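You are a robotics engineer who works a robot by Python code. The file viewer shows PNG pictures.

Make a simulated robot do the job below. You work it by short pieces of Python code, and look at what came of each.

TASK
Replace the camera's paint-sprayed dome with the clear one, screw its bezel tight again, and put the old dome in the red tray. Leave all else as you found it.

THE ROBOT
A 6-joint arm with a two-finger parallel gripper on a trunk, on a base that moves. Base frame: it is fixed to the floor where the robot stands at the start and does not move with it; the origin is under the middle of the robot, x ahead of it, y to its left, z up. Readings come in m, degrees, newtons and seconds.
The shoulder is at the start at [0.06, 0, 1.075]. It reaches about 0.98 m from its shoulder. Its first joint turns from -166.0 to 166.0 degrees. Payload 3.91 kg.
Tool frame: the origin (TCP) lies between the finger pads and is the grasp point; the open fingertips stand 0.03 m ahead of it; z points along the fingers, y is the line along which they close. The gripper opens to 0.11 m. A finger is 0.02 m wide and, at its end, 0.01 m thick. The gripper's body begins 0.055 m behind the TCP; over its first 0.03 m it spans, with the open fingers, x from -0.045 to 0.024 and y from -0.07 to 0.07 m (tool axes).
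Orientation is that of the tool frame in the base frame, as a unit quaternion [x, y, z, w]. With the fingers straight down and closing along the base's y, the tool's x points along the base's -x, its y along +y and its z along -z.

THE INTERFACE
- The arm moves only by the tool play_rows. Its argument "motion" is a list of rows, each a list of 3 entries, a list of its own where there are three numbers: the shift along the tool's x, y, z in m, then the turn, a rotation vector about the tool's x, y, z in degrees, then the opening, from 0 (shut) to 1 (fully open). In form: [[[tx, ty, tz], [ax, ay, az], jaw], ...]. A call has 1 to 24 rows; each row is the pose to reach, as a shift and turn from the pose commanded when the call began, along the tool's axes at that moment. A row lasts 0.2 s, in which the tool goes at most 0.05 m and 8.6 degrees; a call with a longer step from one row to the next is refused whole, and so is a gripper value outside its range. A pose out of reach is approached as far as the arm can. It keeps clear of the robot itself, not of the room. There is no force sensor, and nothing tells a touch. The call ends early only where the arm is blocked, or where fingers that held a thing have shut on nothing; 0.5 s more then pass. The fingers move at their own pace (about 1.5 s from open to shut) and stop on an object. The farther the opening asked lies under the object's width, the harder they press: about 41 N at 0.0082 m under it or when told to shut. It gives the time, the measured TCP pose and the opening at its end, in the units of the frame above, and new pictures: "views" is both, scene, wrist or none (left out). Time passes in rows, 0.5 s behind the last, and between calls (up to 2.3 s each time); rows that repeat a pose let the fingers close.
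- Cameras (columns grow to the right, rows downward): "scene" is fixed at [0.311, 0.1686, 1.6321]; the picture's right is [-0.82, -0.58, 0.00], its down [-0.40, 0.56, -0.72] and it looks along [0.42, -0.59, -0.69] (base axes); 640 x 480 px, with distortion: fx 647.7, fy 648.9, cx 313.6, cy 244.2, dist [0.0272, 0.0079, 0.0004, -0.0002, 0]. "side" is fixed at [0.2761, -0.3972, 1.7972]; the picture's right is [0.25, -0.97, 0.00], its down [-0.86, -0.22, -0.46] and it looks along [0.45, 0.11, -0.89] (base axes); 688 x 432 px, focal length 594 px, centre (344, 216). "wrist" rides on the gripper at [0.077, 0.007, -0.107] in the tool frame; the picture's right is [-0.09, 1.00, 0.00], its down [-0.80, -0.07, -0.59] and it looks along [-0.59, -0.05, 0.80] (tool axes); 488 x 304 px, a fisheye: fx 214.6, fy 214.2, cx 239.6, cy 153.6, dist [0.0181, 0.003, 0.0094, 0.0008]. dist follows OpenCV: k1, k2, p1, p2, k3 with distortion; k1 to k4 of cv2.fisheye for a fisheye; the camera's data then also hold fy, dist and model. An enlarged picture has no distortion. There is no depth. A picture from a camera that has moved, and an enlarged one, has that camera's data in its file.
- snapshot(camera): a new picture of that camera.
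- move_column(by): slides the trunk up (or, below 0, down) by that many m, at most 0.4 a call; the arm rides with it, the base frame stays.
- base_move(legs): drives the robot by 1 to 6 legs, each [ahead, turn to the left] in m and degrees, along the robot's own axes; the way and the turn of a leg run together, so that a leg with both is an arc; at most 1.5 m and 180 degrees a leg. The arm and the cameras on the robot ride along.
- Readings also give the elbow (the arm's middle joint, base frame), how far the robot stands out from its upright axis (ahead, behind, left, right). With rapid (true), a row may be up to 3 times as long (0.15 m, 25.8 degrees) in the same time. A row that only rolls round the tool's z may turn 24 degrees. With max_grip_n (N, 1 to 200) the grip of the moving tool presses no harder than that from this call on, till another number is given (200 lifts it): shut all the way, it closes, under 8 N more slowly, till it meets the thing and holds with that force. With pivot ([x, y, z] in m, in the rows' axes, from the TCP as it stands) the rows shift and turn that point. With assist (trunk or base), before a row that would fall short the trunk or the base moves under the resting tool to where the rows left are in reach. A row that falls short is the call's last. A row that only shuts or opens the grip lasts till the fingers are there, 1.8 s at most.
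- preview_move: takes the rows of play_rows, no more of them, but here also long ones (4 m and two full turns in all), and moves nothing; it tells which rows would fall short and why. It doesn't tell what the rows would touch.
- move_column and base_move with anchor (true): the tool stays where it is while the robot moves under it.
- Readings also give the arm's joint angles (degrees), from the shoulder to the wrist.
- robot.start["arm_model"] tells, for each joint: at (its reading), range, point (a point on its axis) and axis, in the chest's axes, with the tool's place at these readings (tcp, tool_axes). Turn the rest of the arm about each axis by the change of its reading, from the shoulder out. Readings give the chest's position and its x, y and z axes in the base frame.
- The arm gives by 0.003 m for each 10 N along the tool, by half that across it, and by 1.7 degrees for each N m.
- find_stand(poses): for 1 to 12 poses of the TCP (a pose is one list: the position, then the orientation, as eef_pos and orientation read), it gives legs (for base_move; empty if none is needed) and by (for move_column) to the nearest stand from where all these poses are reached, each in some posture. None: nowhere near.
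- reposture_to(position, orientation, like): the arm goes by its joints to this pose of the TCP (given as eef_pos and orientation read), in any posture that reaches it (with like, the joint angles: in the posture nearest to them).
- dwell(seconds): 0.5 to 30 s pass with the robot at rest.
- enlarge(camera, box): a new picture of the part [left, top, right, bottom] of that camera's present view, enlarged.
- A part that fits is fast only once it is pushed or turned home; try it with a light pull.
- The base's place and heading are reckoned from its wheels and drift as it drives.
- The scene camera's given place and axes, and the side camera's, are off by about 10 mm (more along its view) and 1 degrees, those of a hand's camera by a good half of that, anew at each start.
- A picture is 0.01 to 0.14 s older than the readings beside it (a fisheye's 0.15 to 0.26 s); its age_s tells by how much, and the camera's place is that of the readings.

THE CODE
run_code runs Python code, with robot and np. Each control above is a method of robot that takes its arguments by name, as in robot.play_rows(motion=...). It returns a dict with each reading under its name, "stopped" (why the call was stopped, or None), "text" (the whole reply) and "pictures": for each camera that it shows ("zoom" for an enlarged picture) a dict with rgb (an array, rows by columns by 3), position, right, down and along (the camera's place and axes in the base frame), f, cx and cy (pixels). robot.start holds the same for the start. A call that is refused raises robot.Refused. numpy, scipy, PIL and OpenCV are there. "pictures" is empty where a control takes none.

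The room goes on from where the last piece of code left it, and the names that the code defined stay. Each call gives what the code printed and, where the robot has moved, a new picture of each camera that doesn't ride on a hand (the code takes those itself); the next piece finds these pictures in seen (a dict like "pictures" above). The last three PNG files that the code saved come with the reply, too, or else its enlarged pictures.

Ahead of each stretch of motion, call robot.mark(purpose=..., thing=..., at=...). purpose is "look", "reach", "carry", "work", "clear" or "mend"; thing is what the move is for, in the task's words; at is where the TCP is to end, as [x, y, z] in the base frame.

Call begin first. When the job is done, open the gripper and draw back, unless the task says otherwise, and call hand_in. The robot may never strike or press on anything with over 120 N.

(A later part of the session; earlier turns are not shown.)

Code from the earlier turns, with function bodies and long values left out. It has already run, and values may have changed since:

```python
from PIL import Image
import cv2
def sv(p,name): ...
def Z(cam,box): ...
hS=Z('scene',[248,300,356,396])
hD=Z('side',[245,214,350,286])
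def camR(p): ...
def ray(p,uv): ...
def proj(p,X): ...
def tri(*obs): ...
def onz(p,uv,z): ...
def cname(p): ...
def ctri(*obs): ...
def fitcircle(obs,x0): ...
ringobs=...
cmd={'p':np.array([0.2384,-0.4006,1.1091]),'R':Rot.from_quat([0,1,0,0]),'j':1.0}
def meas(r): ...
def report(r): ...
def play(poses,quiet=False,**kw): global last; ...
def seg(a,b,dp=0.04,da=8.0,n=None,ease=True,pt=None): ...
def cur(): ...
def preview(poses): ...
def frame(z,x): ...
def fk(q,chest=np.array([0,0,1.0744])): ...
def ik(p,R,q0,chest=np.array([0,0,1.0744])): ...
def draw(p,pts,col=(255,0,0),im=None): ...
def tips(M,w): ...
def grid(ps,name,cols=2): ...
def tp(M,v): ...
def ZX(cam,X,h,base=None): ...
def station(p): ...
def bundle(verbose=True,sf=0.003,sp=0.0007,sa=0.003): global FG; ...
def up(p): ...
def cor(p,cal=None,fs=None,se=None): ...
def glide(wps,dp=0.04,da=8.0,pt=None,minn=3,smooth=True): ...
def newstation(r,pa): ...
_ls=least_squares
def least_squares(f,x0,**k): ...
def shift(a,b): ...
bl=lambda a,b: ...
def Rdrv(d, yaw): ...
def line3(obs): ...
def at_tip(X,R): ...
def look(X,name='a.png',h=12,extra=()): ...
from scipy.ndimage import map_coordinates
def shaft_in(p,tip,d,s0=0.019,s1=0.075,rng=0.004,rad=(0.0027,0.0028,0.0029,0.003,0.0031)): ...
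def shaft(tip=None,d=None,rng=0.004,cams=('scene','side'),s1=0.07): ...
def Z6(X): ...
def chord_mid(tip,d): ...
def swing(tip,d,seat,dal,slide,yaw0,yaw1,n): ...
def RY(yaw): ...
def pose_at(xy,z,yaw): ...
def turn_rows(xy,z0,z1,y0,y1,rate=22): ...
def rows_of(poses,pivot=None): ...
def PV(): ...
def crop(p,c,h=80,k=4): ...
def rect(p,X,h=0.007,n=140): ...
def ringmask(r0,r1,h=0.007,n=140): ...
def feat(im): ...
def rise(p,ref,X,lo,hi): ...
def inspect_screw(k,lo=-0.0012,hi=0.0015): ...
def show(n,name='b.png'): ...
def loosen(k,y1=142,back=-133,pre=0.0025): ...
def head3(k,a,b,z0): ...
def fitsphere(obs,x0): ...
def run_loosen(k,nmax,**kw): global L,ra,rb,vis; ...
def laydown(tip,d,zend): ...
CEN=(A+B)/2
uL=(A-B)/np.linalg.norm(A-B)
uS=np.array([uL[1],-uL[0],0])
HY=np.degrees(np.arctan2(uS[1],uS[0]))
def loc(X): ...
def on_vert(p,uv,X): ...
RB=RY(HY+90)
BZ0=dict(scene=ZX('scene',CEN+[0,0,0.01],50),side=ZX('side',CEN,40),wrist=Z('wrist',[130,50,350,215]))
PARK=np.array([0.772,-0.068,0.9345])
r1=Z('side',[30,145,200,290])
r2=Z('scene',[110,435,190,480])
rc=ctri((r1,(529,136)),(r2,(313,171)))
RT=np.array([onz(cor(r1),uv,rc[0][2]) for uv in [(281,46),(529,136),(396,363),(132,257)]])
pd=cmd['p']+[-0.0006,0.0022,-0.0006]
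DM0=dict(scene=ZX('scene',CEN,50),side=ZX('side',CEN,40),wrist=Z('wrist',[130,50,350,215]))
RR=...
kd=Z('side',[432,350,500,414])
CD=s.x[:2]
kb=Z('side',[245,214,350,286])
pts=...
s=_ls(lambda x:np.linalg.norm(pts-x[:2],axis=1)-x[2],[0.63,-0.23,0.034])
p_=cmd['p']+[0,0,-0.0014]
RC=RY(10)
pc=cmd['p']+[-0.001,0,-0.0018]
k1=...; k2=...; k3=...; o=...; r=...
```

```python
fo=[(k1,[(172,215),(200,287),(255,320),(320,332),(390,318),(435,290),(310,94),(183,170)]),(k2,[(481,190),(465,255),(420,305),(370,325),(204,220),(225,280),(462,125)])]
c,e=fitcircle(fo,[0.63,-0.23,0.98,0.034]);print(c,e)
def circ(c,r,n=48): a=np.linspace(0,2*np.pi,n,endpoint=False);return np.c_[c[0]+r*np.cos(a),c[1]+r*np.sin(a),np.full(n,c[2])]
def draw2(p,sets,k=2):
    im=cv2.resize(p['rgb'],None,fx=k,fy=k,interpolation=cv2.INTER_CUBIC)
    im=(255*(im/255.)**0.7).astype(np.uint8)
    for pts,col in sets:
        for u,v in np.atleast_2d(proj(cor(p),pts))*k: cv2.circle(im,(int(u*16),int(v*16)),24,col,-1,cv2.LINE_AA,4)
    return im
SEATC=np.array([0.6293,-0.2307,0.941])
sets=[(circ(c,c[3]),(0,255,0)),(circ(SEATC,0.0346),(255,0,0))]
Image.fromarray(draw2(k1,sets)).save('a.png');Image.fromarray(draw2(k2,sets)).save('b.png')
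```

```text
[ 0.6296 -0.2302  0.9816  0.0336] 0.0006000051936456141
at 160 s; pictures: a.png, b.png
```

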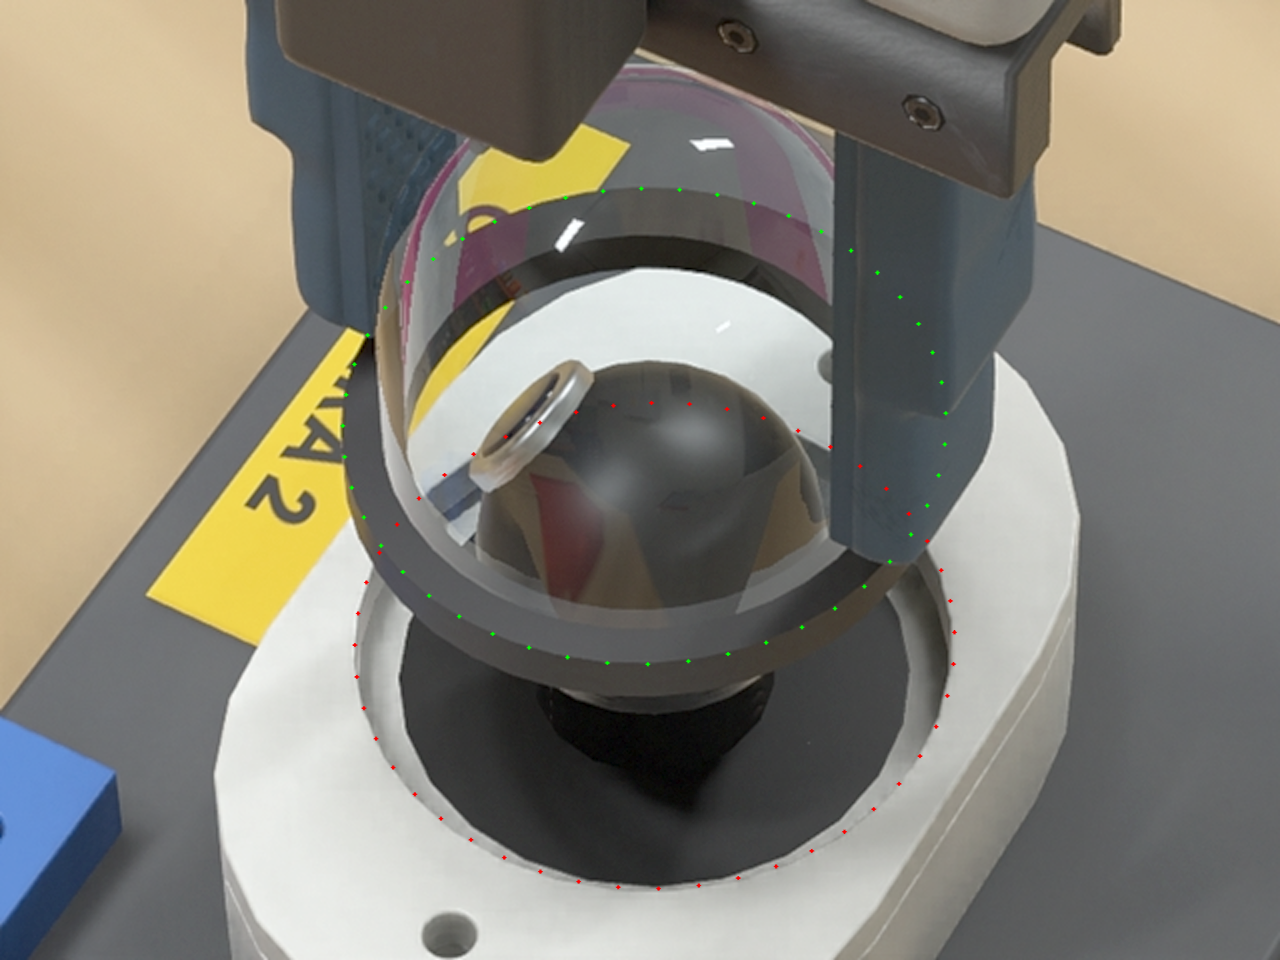

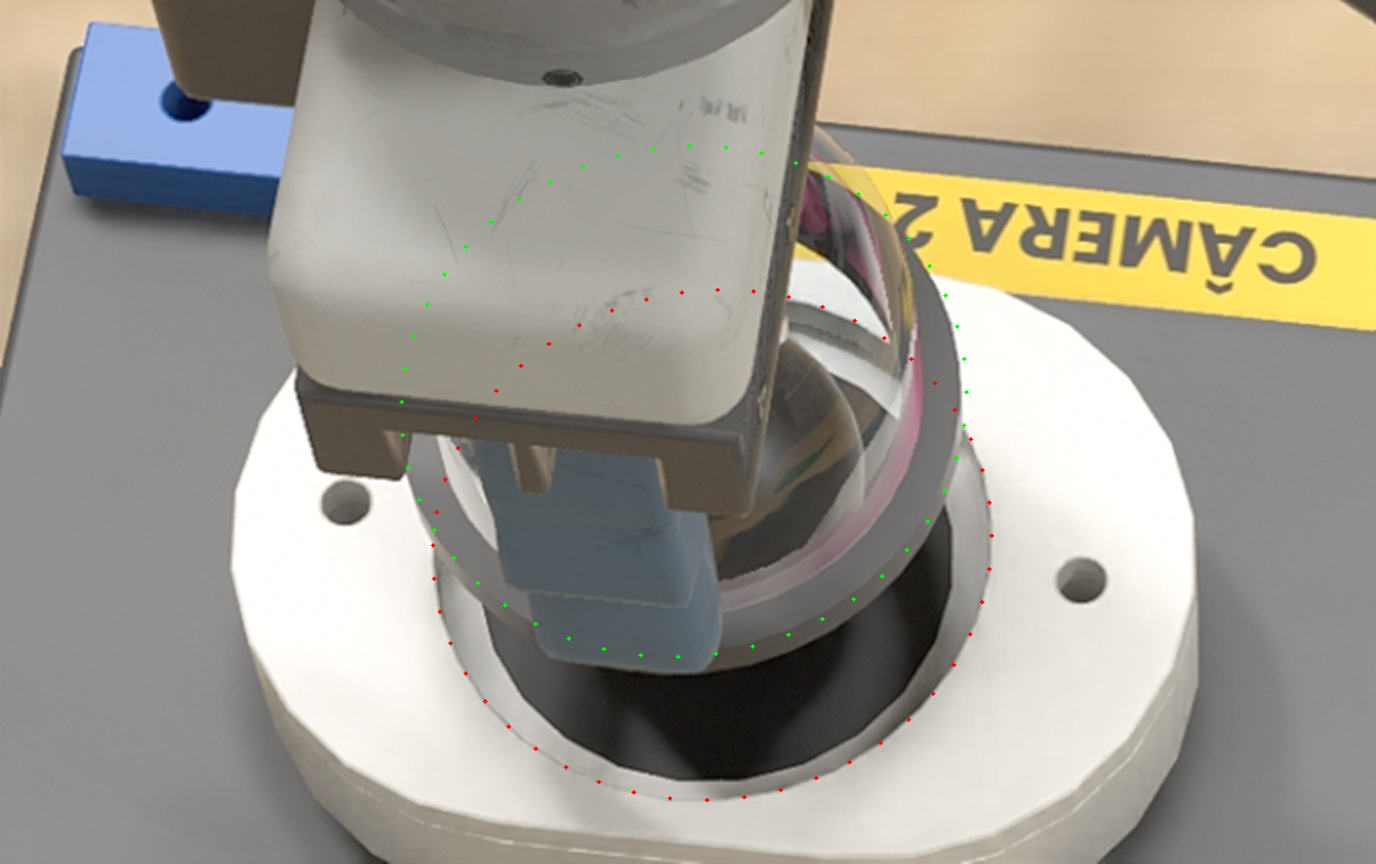

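```python
p_=cmd['p']+[-0.0003,-0.0005,-0.033]
robot.mark(purpose='carry',thing='clear dome',at=[float(x) for x in p_])
r=play(glide([(p_,RB,0)],dp=0.014),views='wrist')
k1=ZX('scene',CEN+[0,0,-0.005],36);k2=ZX('side',CEN+[0,0,-0.005],28);k3=Z('wrist',[150,60,330,200])
sets=[(circ([SEATC[0],SEATC[1],0.9486],0.0334),(0,255,0))]
Image.fromarray(draw2(k1,sets)).save('a.png');Image.fromarray(draw2(k2,sets)).save('b.png');Image.fromarray(draw2(k3,[])).save('c.png')
```

```text
t 161.7 p [ 0.6296 -0.2321  0.9871] err mm [ 0.7 -1.1  2.1] rot(tool) [ 0.01 -0.16 -0.08] w 0.0562 q [22.1, 39.3, 0.0, 83.5, 0.2, 57.2, -119.8]
at 162 s; pictures: scene, side, a.png, b.png, c.png
```

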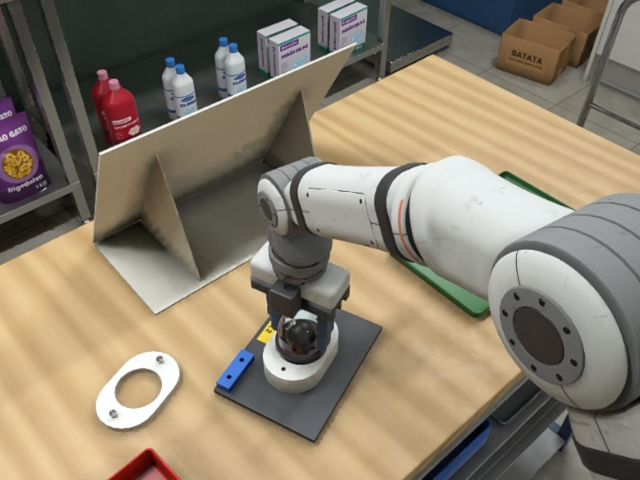

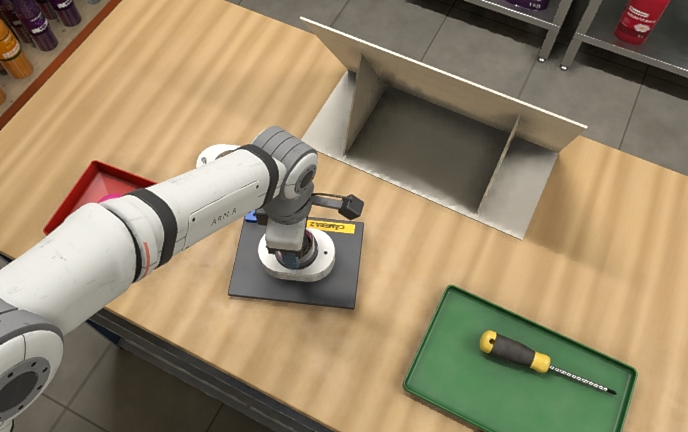

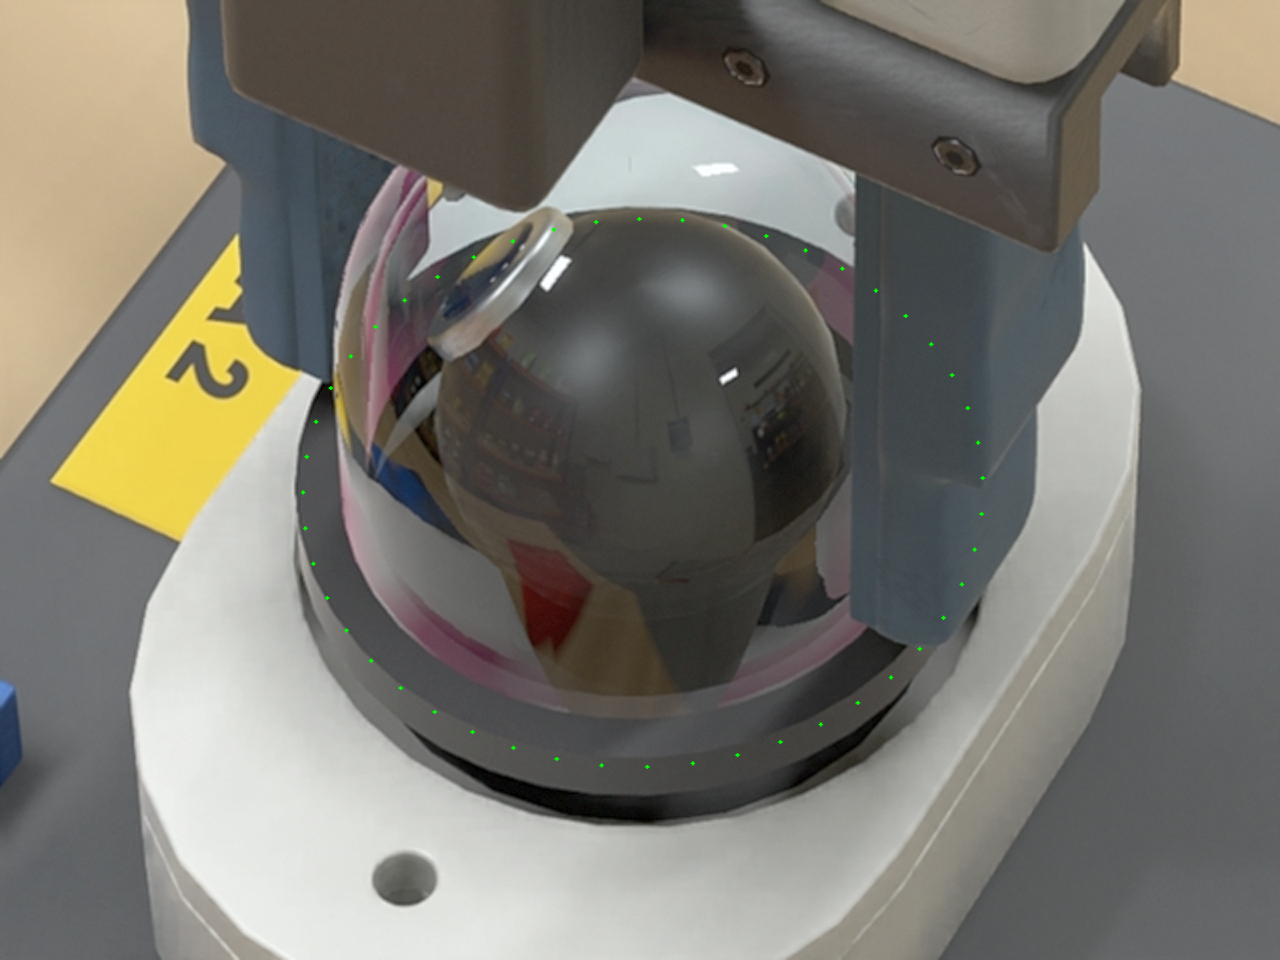

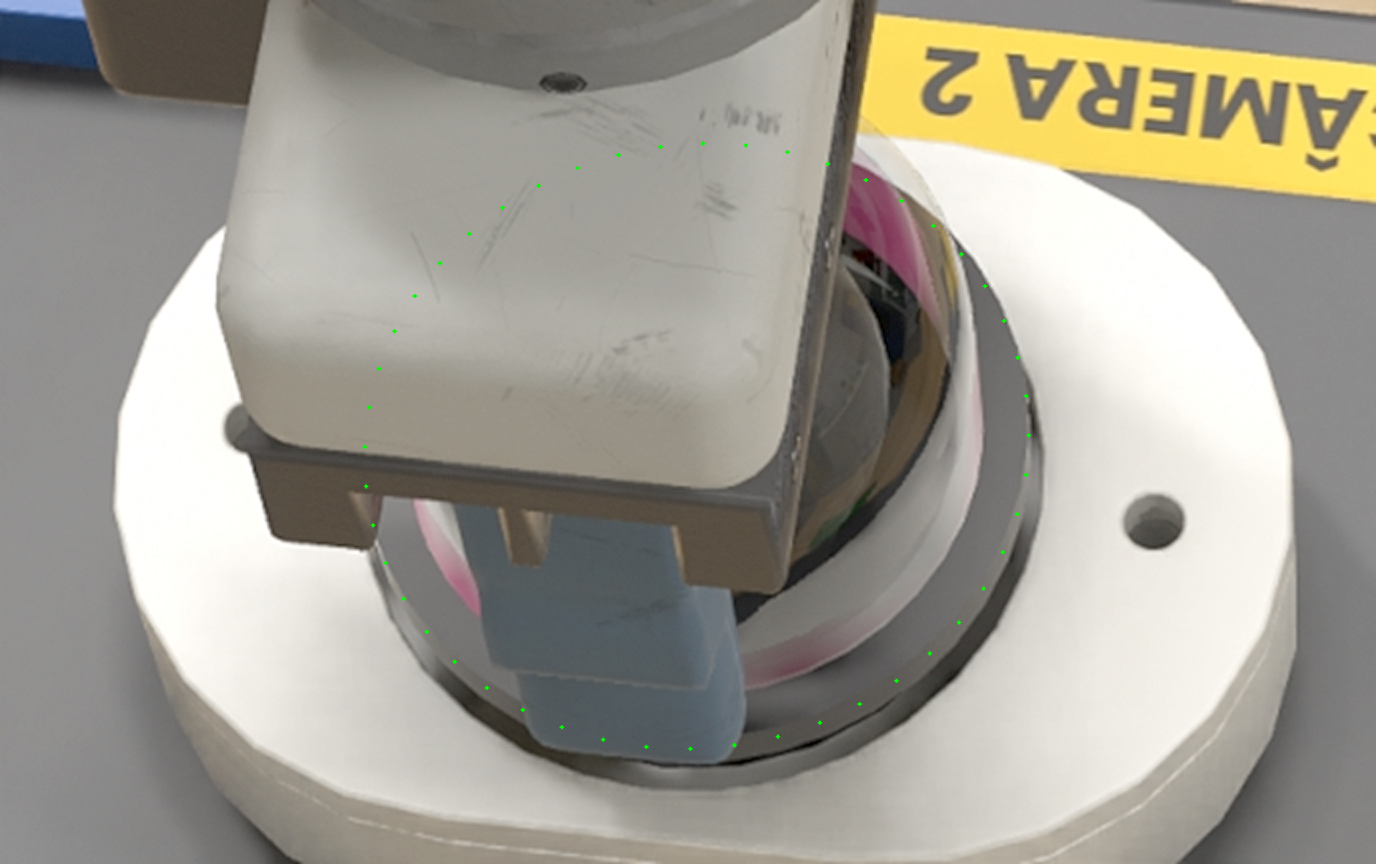

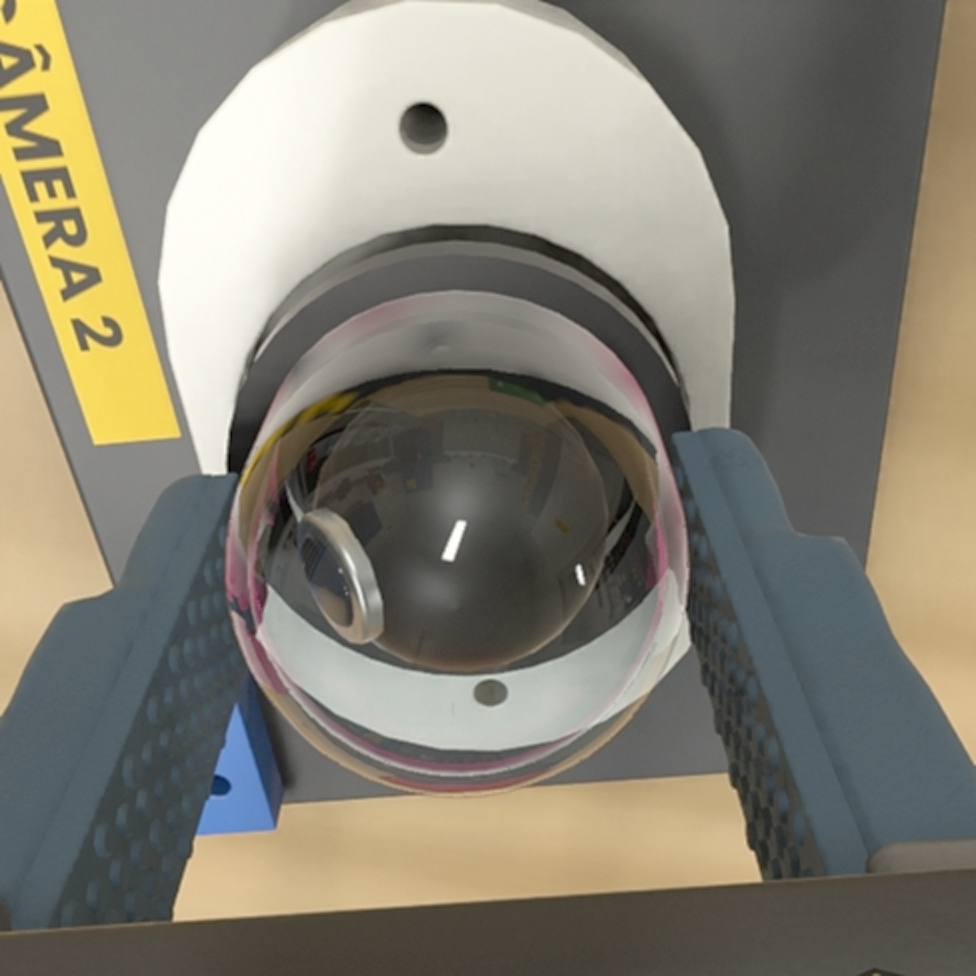

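```python
p0_=cmd['p'].copy();p_=p0_+[-0.0006,0,-0.0092]
robot.mark(purpose='carry',thing='clear dome',at=[float(x) for x in p_])
r=play([(p0_+[-0.0006,0,-0.002],RB,0),(p0_+[-0.0006,0,-0.005],RB,0),(p0_+[-0.0006,0,-0.008],RB,0),(p_,RB,0)],views='wrist')
k1=ZX('scene',CEN,50);k2=ZX('side',CEN,40);k3=Z('wrist',[130,50,350,215])
g=lambda p:(255*(p['rgb']/255.)**0.7).astype(np.uint8)
grid([g(x) for x in (k1,DM0['scene'],k2,DM0['side'],k3,DM0['wrist'])],'a.png')
```

```text
t 162.8 p [ 0.6291 -0.2311  0.9774] err mm [ 0.8 -0.1  1.6] rot(tool) [-0.33  0.14 -0.08] w 0.0562 q [22.0, 40.0, 0.0, 83.9, -0.3, 56.3, -119.4] 
a.png cell 700 500
at 163 s; pictures: scene, side, a.png
```

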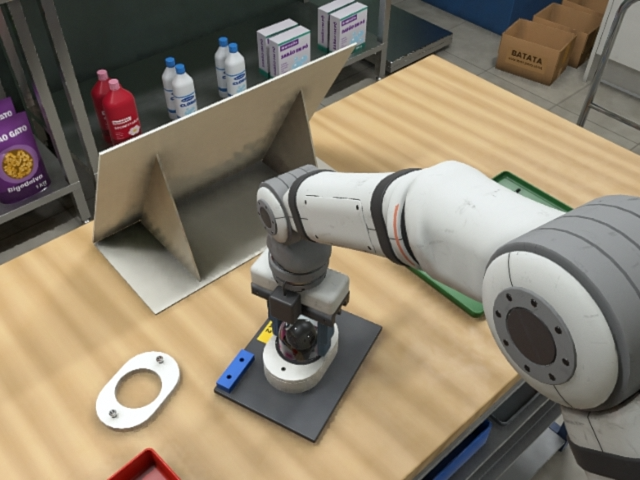

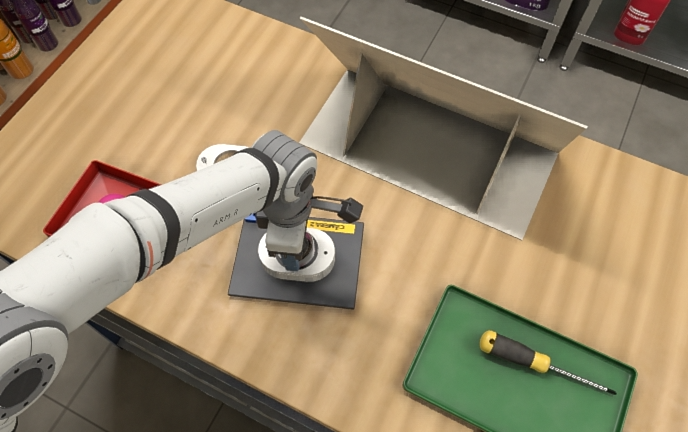

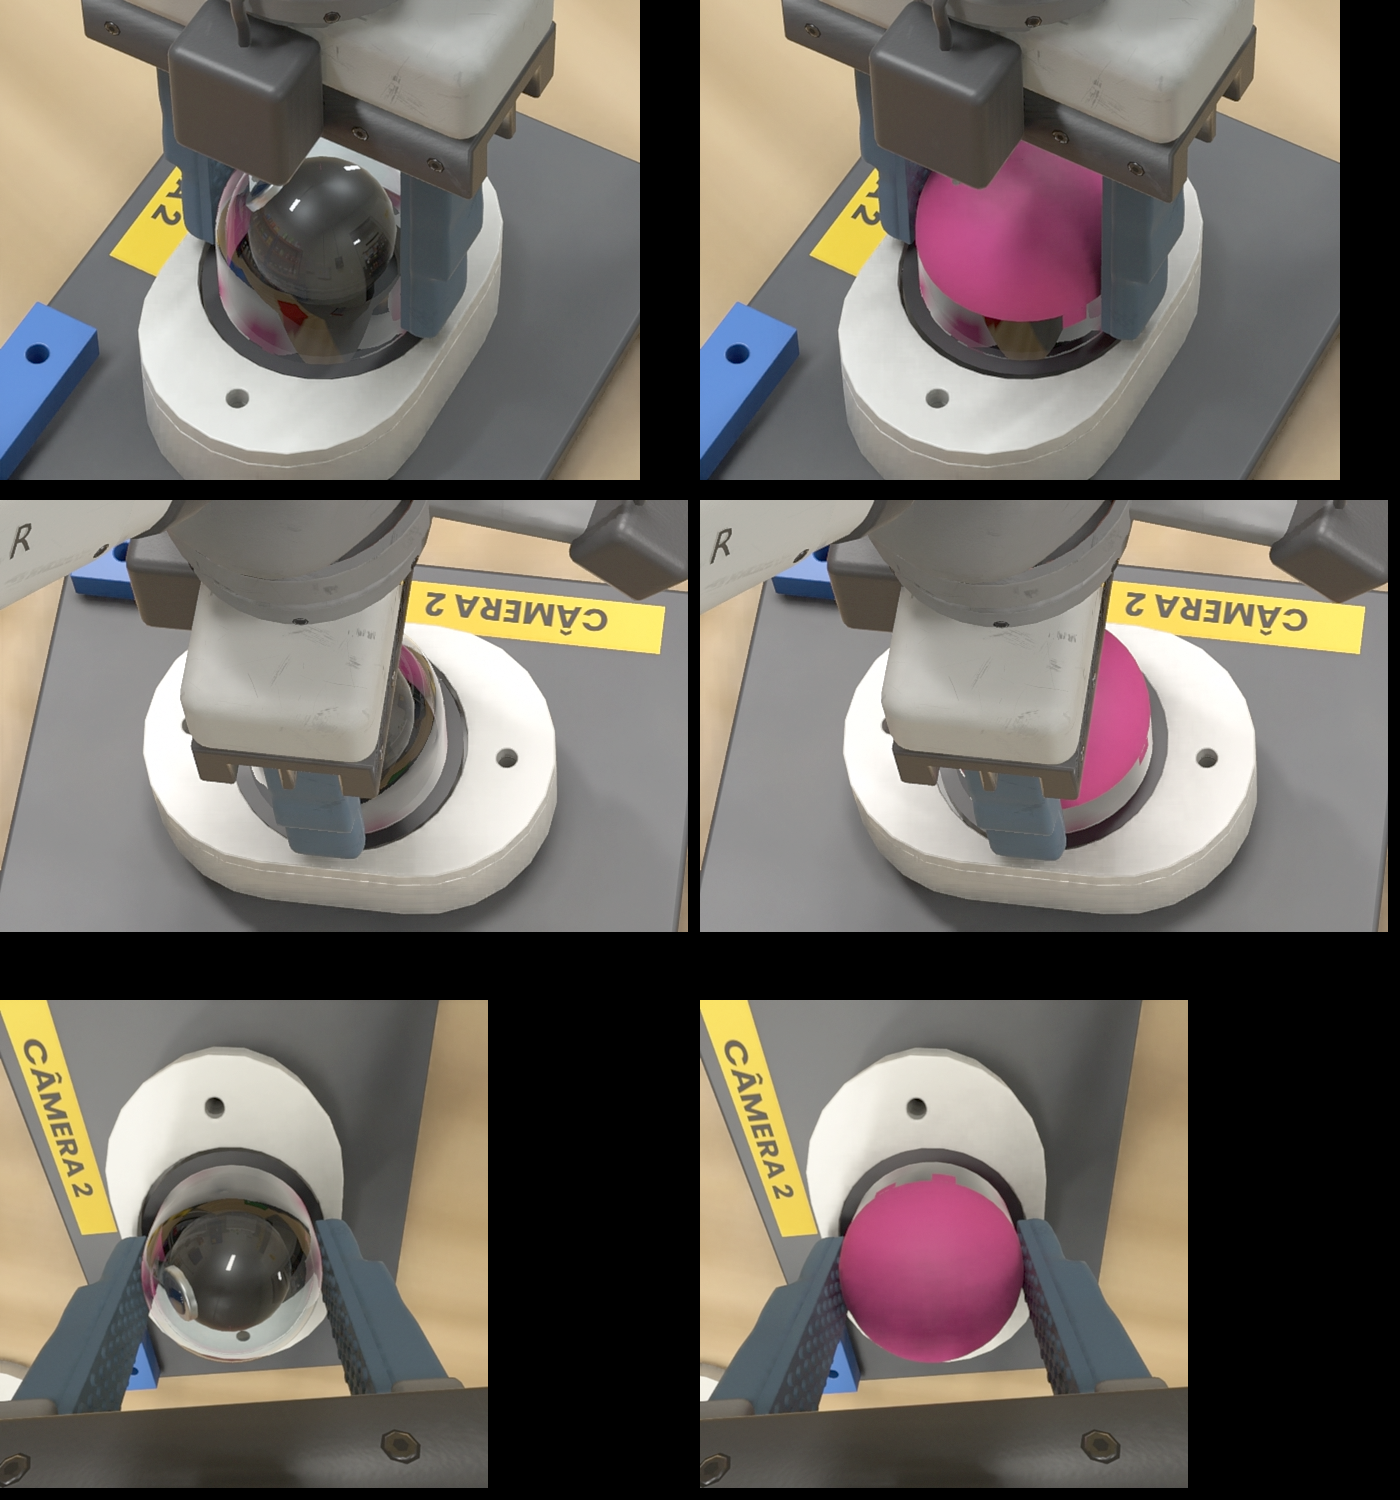

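```python
robot.mark(purpose='clear',thing='clear dome',at=[float(x) for x in cmd['p']])
r=play([(cmd['p'],RB,0.7)])
pk=np.array([0.7705,-0.0688,0.9322])
o=glide([(cmd['p']+[0,0,0.062],RB,0.72),(pk+[-0.05,-0.055,0.10],RB,0.87),(pk+[0,0,0.05],RB,0.87),(pk,RB,0.87)],dp=0.035)
robot.mark(purpose='reach',thing='bezel',at=[float(x) for x in pk])
r=play(o,views='wrist',max_grip_n=25);w16,M16,W16=newstation(r,o)
k1=ZX('scene',PARK+[0,0,-0.02],50);k2=ZX('side',PARK+[0,0,-0.02],40);k3=Z('wrist',[130,50,350,215]);k4=Z('side',[245,214,350,286])
grid([k1,k2,k3,k4,BZ0['wrist']],'a.png')
```

```text
t 163.5 p [ 0.6293 -0.2311  0.9771] err mm [ 1.  -0.1  1.3] rot(tool) [-0.33  0.14 -0.08] w 0.0773 q [22.0, 40.0, 0.0, 83.9, -0.3, 56.3, -119.4] 
t 166.4 p [ 0.771  -0.0695  0.933 ] err mm [ 0.5 -0.7  0.8] rot(tool) [ 0.08  0.09 -0.08] w 0.0963 q [5.6, 58.2, 0.0, 55.5, 0.0, 66.2, -103.1] 
a.png cell 700 500
at 166 s; pictures: scene, side, a.png
```

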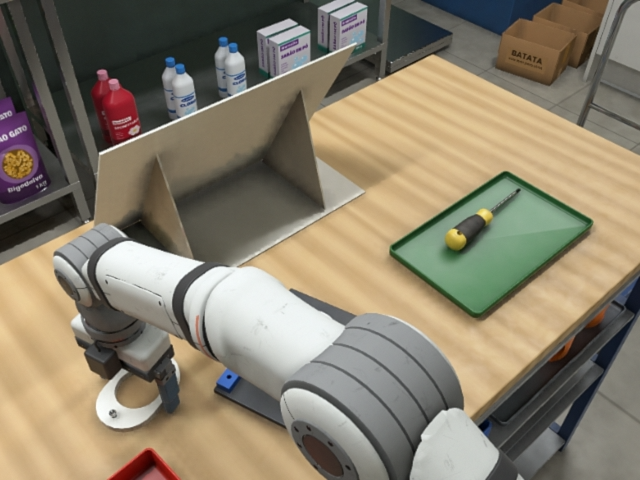

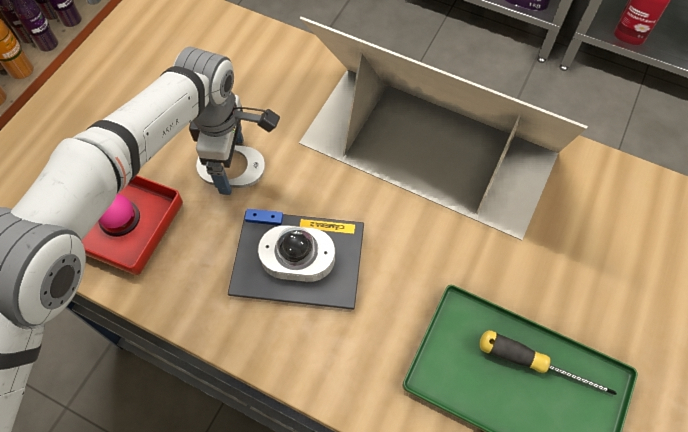

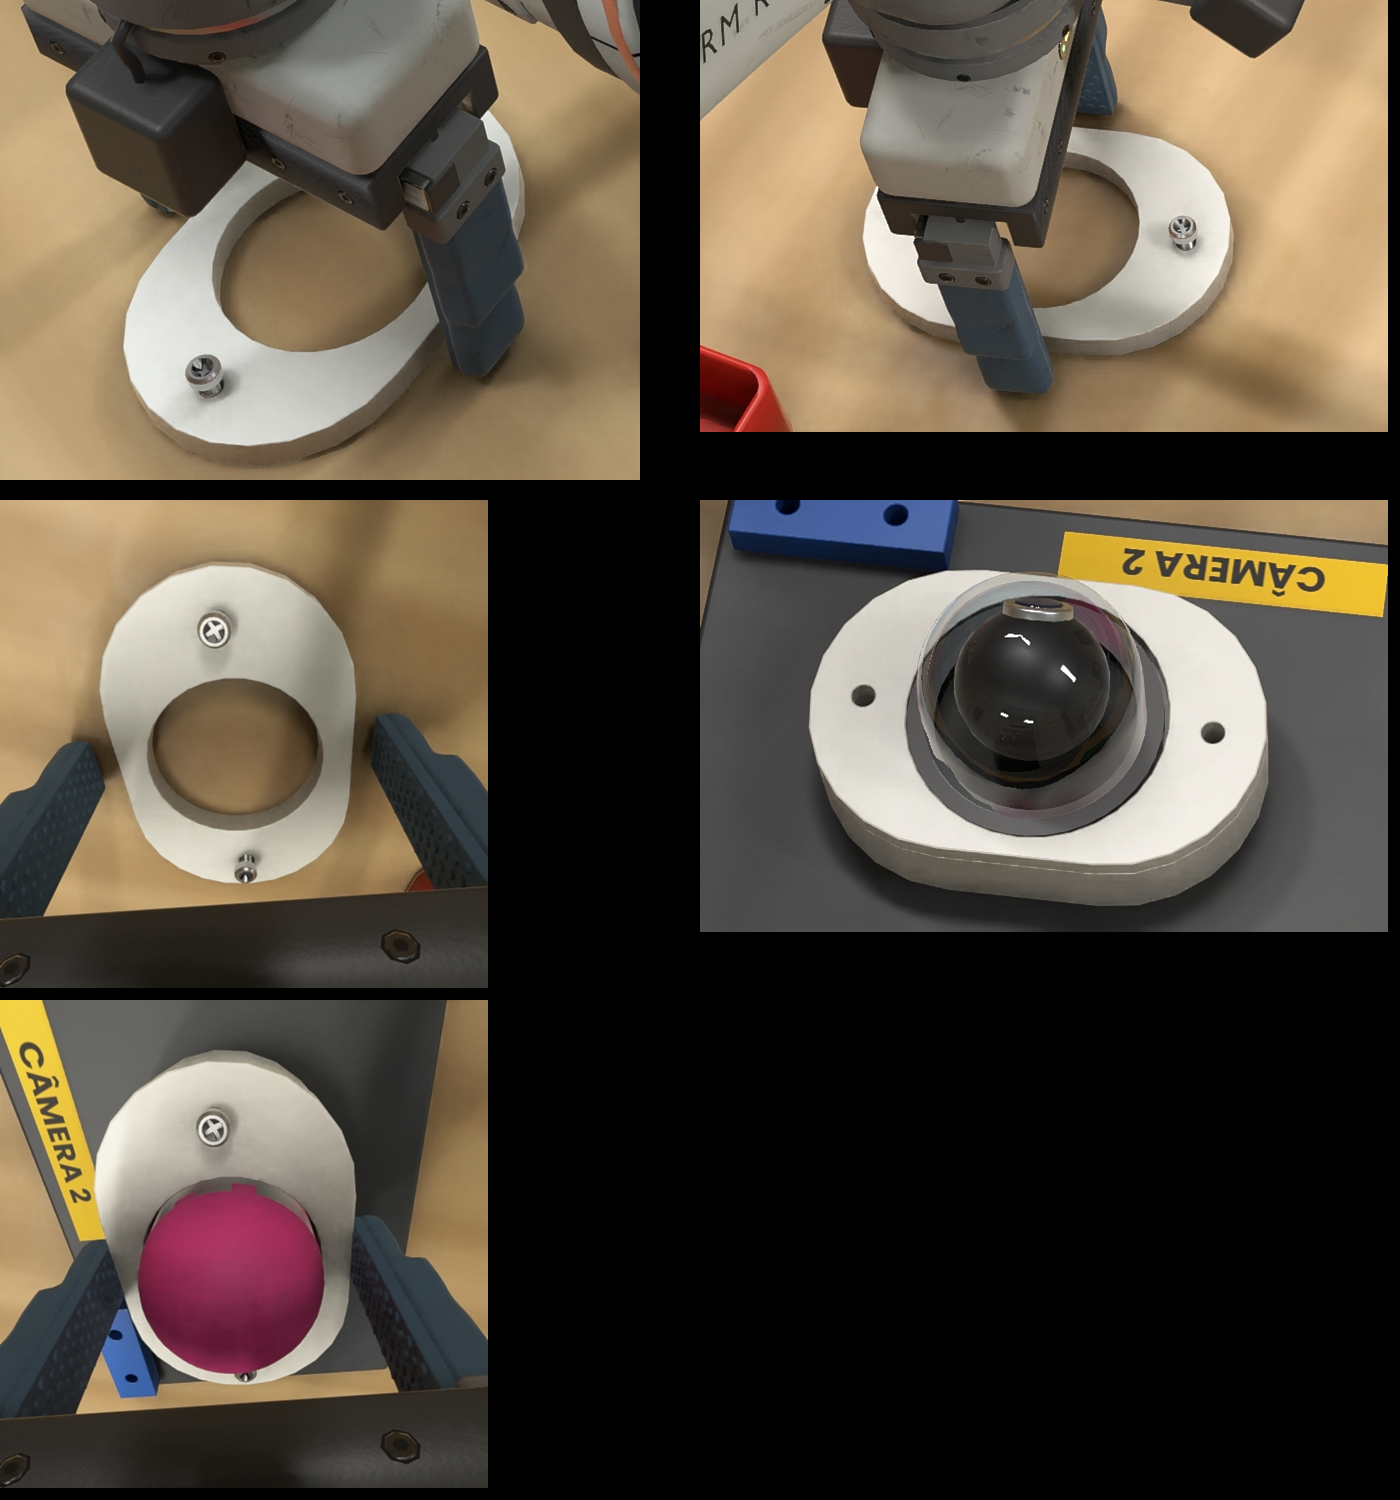

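```python
pk=cmd['p']+[-0.0006,0,-0.0006]
r=play([(pk,RB,0.82),(pk,RB,0)])
if 0.077<r['width']<0.081:
    ph=np.array([0.6287,-0.2298,1.003])
    o=[(pk+[0,0,0.004],RB,0)]+glide([(pk+[0,0,0.06],RB,0),(pk+[-0.05,-0.055,0.12],RB,0),(ph+[0,0,0.05],RB,0),(ph,RB,0)],dp=0.03)
    robot.mark(purpose='carry',thing='bezel',at=[float(x) for x in ph])
    r=play(o,views='wrist');w17,M17,W17=newstation(r,o)
def stadium(n=160):
    a=np.linspace(0,2*np.pi,n,endpoint=False)+0.01;N=np.c_[np.cos(a),np.sin(a)]
    Q=0.0392*N+np.c_[np.zeros(n),0.021*np.sign(N[:,1])]
    for s_ in(-1,1):
        y=np.linspace(-0.02,0.02,20);Q=np.r_[Q,np.c_[np.full(20,s_*0.0392),y]];N=np.r_[N,np.tile([s_,0],(20,1))]
    return Q,N
BQ,BN=stadium()
def bworld(Q,x):
    c_,s_=np.cos(x[3]),np.sin(x[3]);Q=Q@np.array([[c_,s_],[-s_,c_]])
    return np.array([CEN[0]+x[0],CEN[1]+x[1],0.9502+x[2]])+Q[...,:1]*uS+Q[...,1:]*uL*[1,1,0]
def edge_prof(p,Q,x,rng):
    offs=np.arange(-rng,rng,0.00005);X=bworld(Q[:,None]+offs[None,:,None]*BN[:,None],x)
    uv=proj(cor(p),X.reshape(-1,3))-0.5;g=cv2.GaussianBlur(p['rgb'].astype(np.float32).min(2),(0,0),0.9)
    I=map_coordinates(g,[uv[:,1],uv[:,0]],order=3,mode='nearest').reshape(len(Q),-1)
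    return offs,-np.gradient(I,axis=1)
BM={}
for cam,p in (('scene',hS),('side',hD)):
    offs,Gd=edge_prof(p,BQ,np.zeros(4),0.0013);BM[cam]=(BQ+offs[Gd.argmax(1)][:,None]*BN,(Gd.max(1)>1.0)&(np.abs(offs[Gd.argmax(1)])<0.0011))
def fit_bezel(z0,name='a.png'):
    from scipy.optimize import minimize
    ps={'scene':ZX('scene',CEN+[0,0,z0-0.006],48),'side':ZX('side',CEN+[0,0,z0-0.004],33)}
    ims={c:cv2.GaussianBlur(ps[c]['rgb'].astype(np.float32).min(2),(0,0),0.9) for c in ps};cs={c:cor(ps[c]) for c in ps}
    def sc(x,w):
        s=0
        for c in ps:
            Q,ok=BM[c];v=[]
            for sg in(-1,1):
                uv=proj(cs[c],bworld((Q+sg*w*BN)[ok],x))-0.5;v.append(map_coordinates(ims[c],[uv[:,1],uv[:,0]],order=1,mode='nearest'))
            s+=np.sqrt(np.clip(v[0]-v[1],0,None)+1).mean()
        return s
    g_=np.arange(-0.004,0.0041,0.0008)
    x=max((np.array([a,b,z0+c,0]) for a in g_ for b in g_ for c in g_[1:-1]),key=lambda x:sc(x,0.0006))
    S_=np.array([1e-3,1e-3,1e-3,0.02])
    for w in (0.0005,0.0002):
        x=minimize(lambda y:-sc(y*S_,w),x/S_,method='Nelder-Mead',options={'initial_simplex':x/S_+np.r_[np.zeros((1,4)),np.eye(4)*0.3],'xatol':0.01,'fatol':1e-4}).x*S_
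    print('bezel offset mm',np.round(x[:3]*1000,2),'yaw',round(np.degrees(x[3]),2),'score',round(float(sc(x,0.0002)),1))
    grid([draw(ps[c],bworld(BM[c][0][BM[c][1]][::5],x)) for c in ps]+[Z('wrist',[130,50,350,215])],name)
    return x
x=fit_bezel(0.030)
```

```text
t 167.9 p [ 0.77   -0.0691  0.9338] err mm [ 0.1 -0.3  2.2] rot(tool) [ 0.08  0.09 -0.08] w 0.0792 q [5.6, 58.2, 0.0, 55.8, 0.0, 66.0, -103.1] 
t 171.2 p [ 0.6293 -0.2303  1.0027] err mm [ 0.6 -0.5 -0.3] rot(tool) [-0.26  0.23 -0.08] w 0.0792 q [22.0, 38.1, 0.0, 82.8, -0.3, 59.2, -119.4] 
bezel offset mm [-0.93  1.14 30.22] yaw -0.11 score 9.7
a.png cell 700 500
at 171 s; pictures: scene, side, a.png
```

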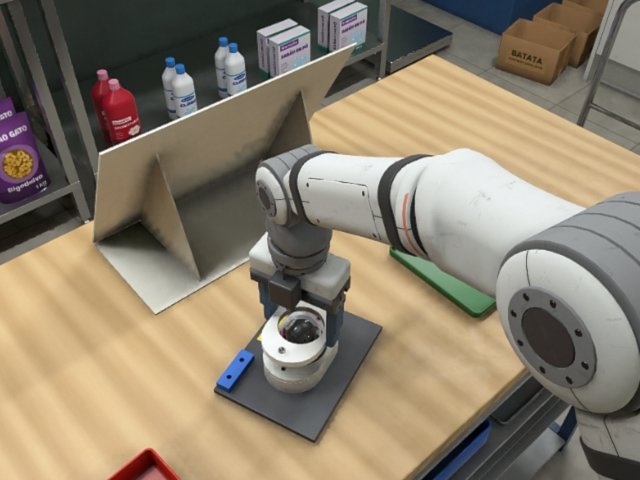

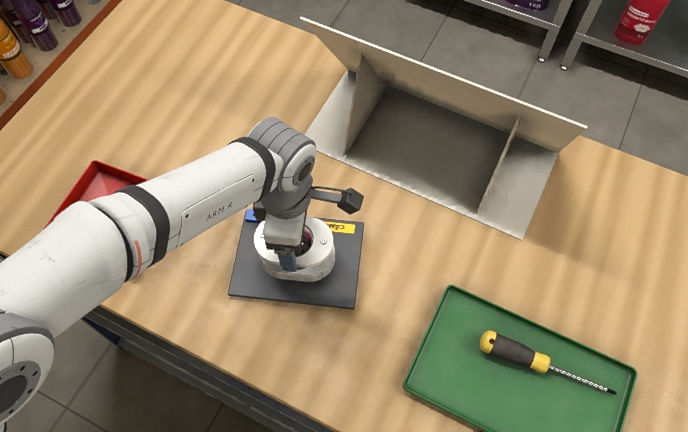

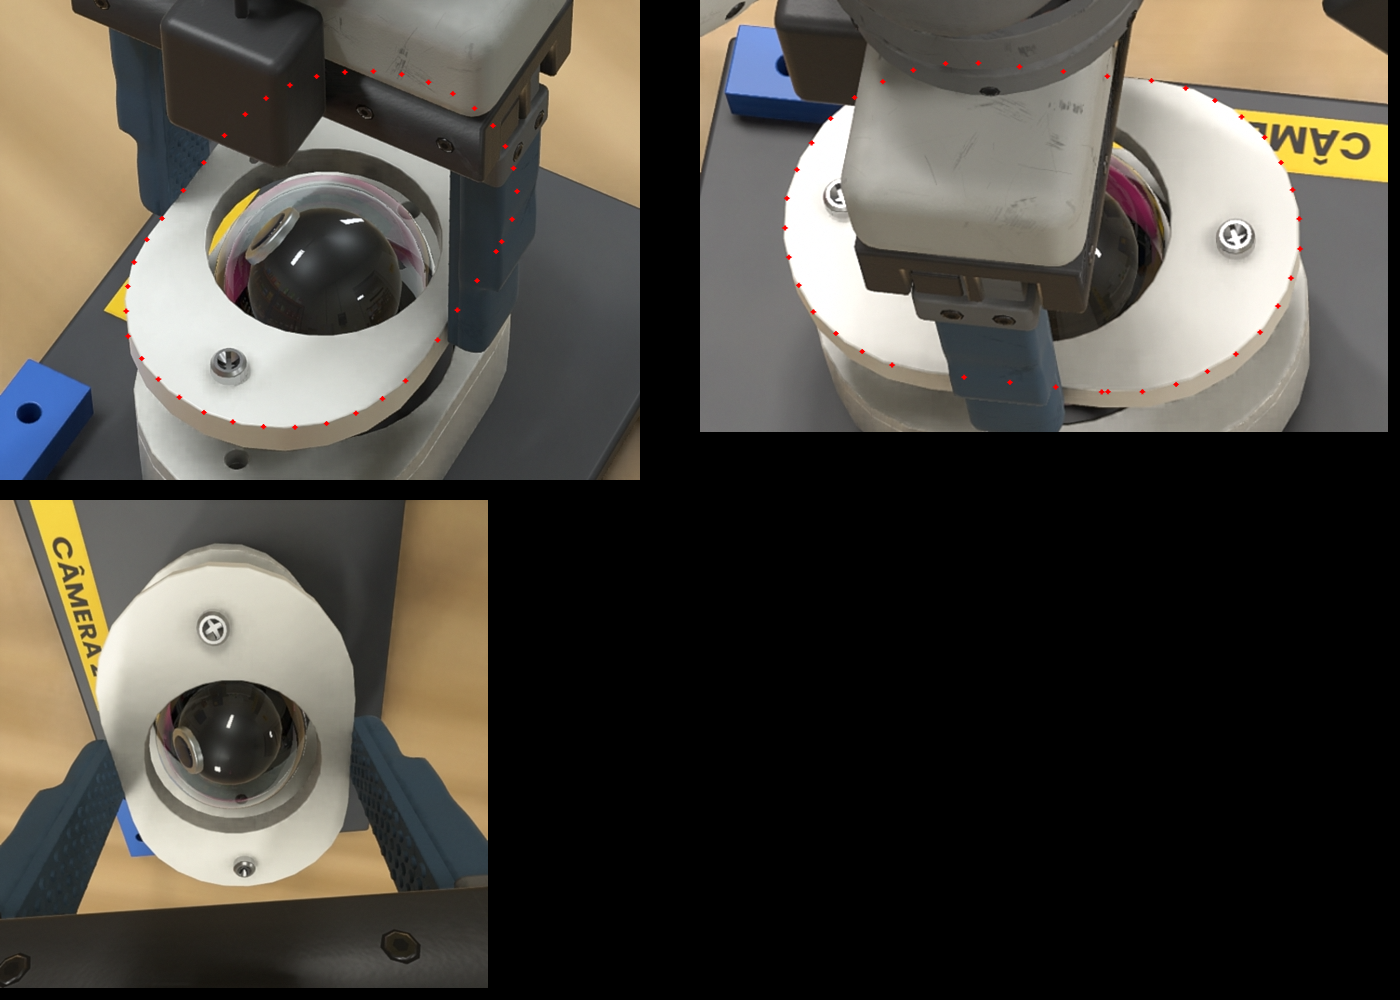

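```python
BY=HY+90-np.degrees(x[3]);p_=cmd['p']-x[:3]+[0,0,0.0055]
robot.mark(purpose='carry',thing='bezel',at=[float(v) for v in p_])
r=play(glide([(p_,RY(BY),0)],dp=0.012))
x=fit_bezel(0.0055)
```

```text
t 172.5 p [ 0.6293 -0.2317  0.9776] err mm [-0.3 -0.8 -0.7] rot(tool) [-0.33  0.14  0.03] w 0.0792 q [22.0, 40.1, 0.0, 83.5, -0.3, 56.6, -119.4] 
bezel offset mm [0.58 0.24 5.16] yaw -0.11 score 9.5
a.png cell 700 500
at 173 s; pictures: scene, side, a.png
```

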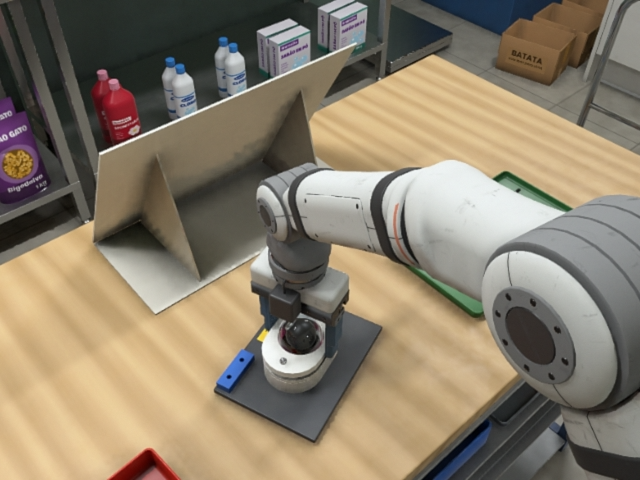

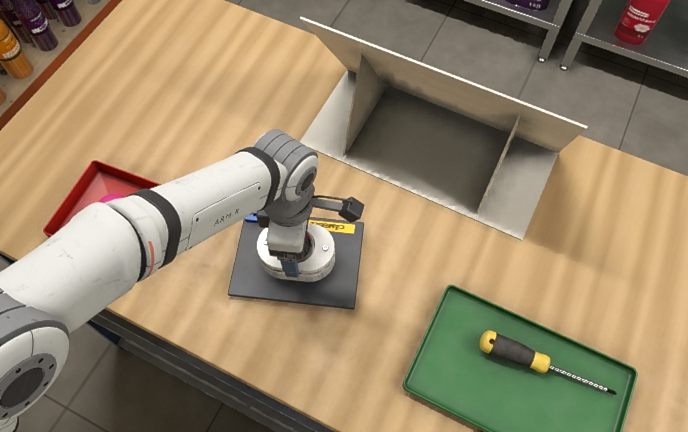

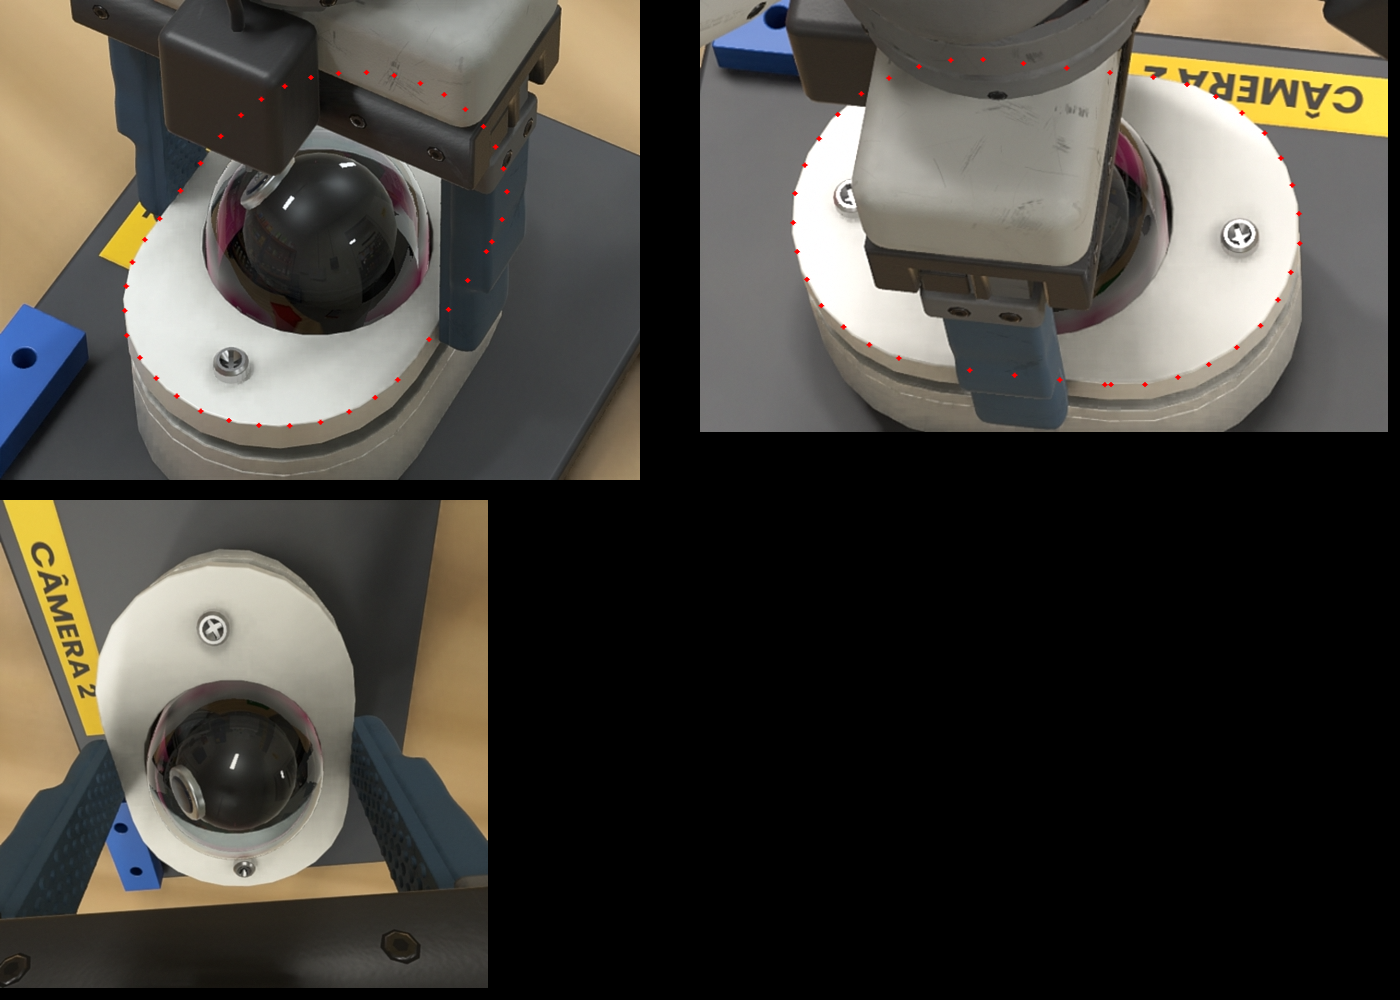

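```python
BY-=np.degrees(x[3])*0.8;p_=cmd['p']-x[:3]+[0,0,0.0001]
r=play([(p_+[0,0,0.0035],RY(BY),0),(p_+[0,0,0.001],RY(BY),0),(p_,RY(BY),0)])
x=fit_bezel(0.0)
```

```text
t 173.5 p [ 0.6284 -0.2314  0.9742] err mm [-0.6 -0.2  1. ] rot(tool) [-0.26  0.23  0.11] w 0.0792 q [22.0, 40.1, 0.0, 83.9, -0.3, 56.1, -119.4] 
bezel offset mm [-0.39  0.6   2.11] yaw -0.04 score 9.5
a.png cell 700 500
at 173 s; pictures: scene, side, a.png
```

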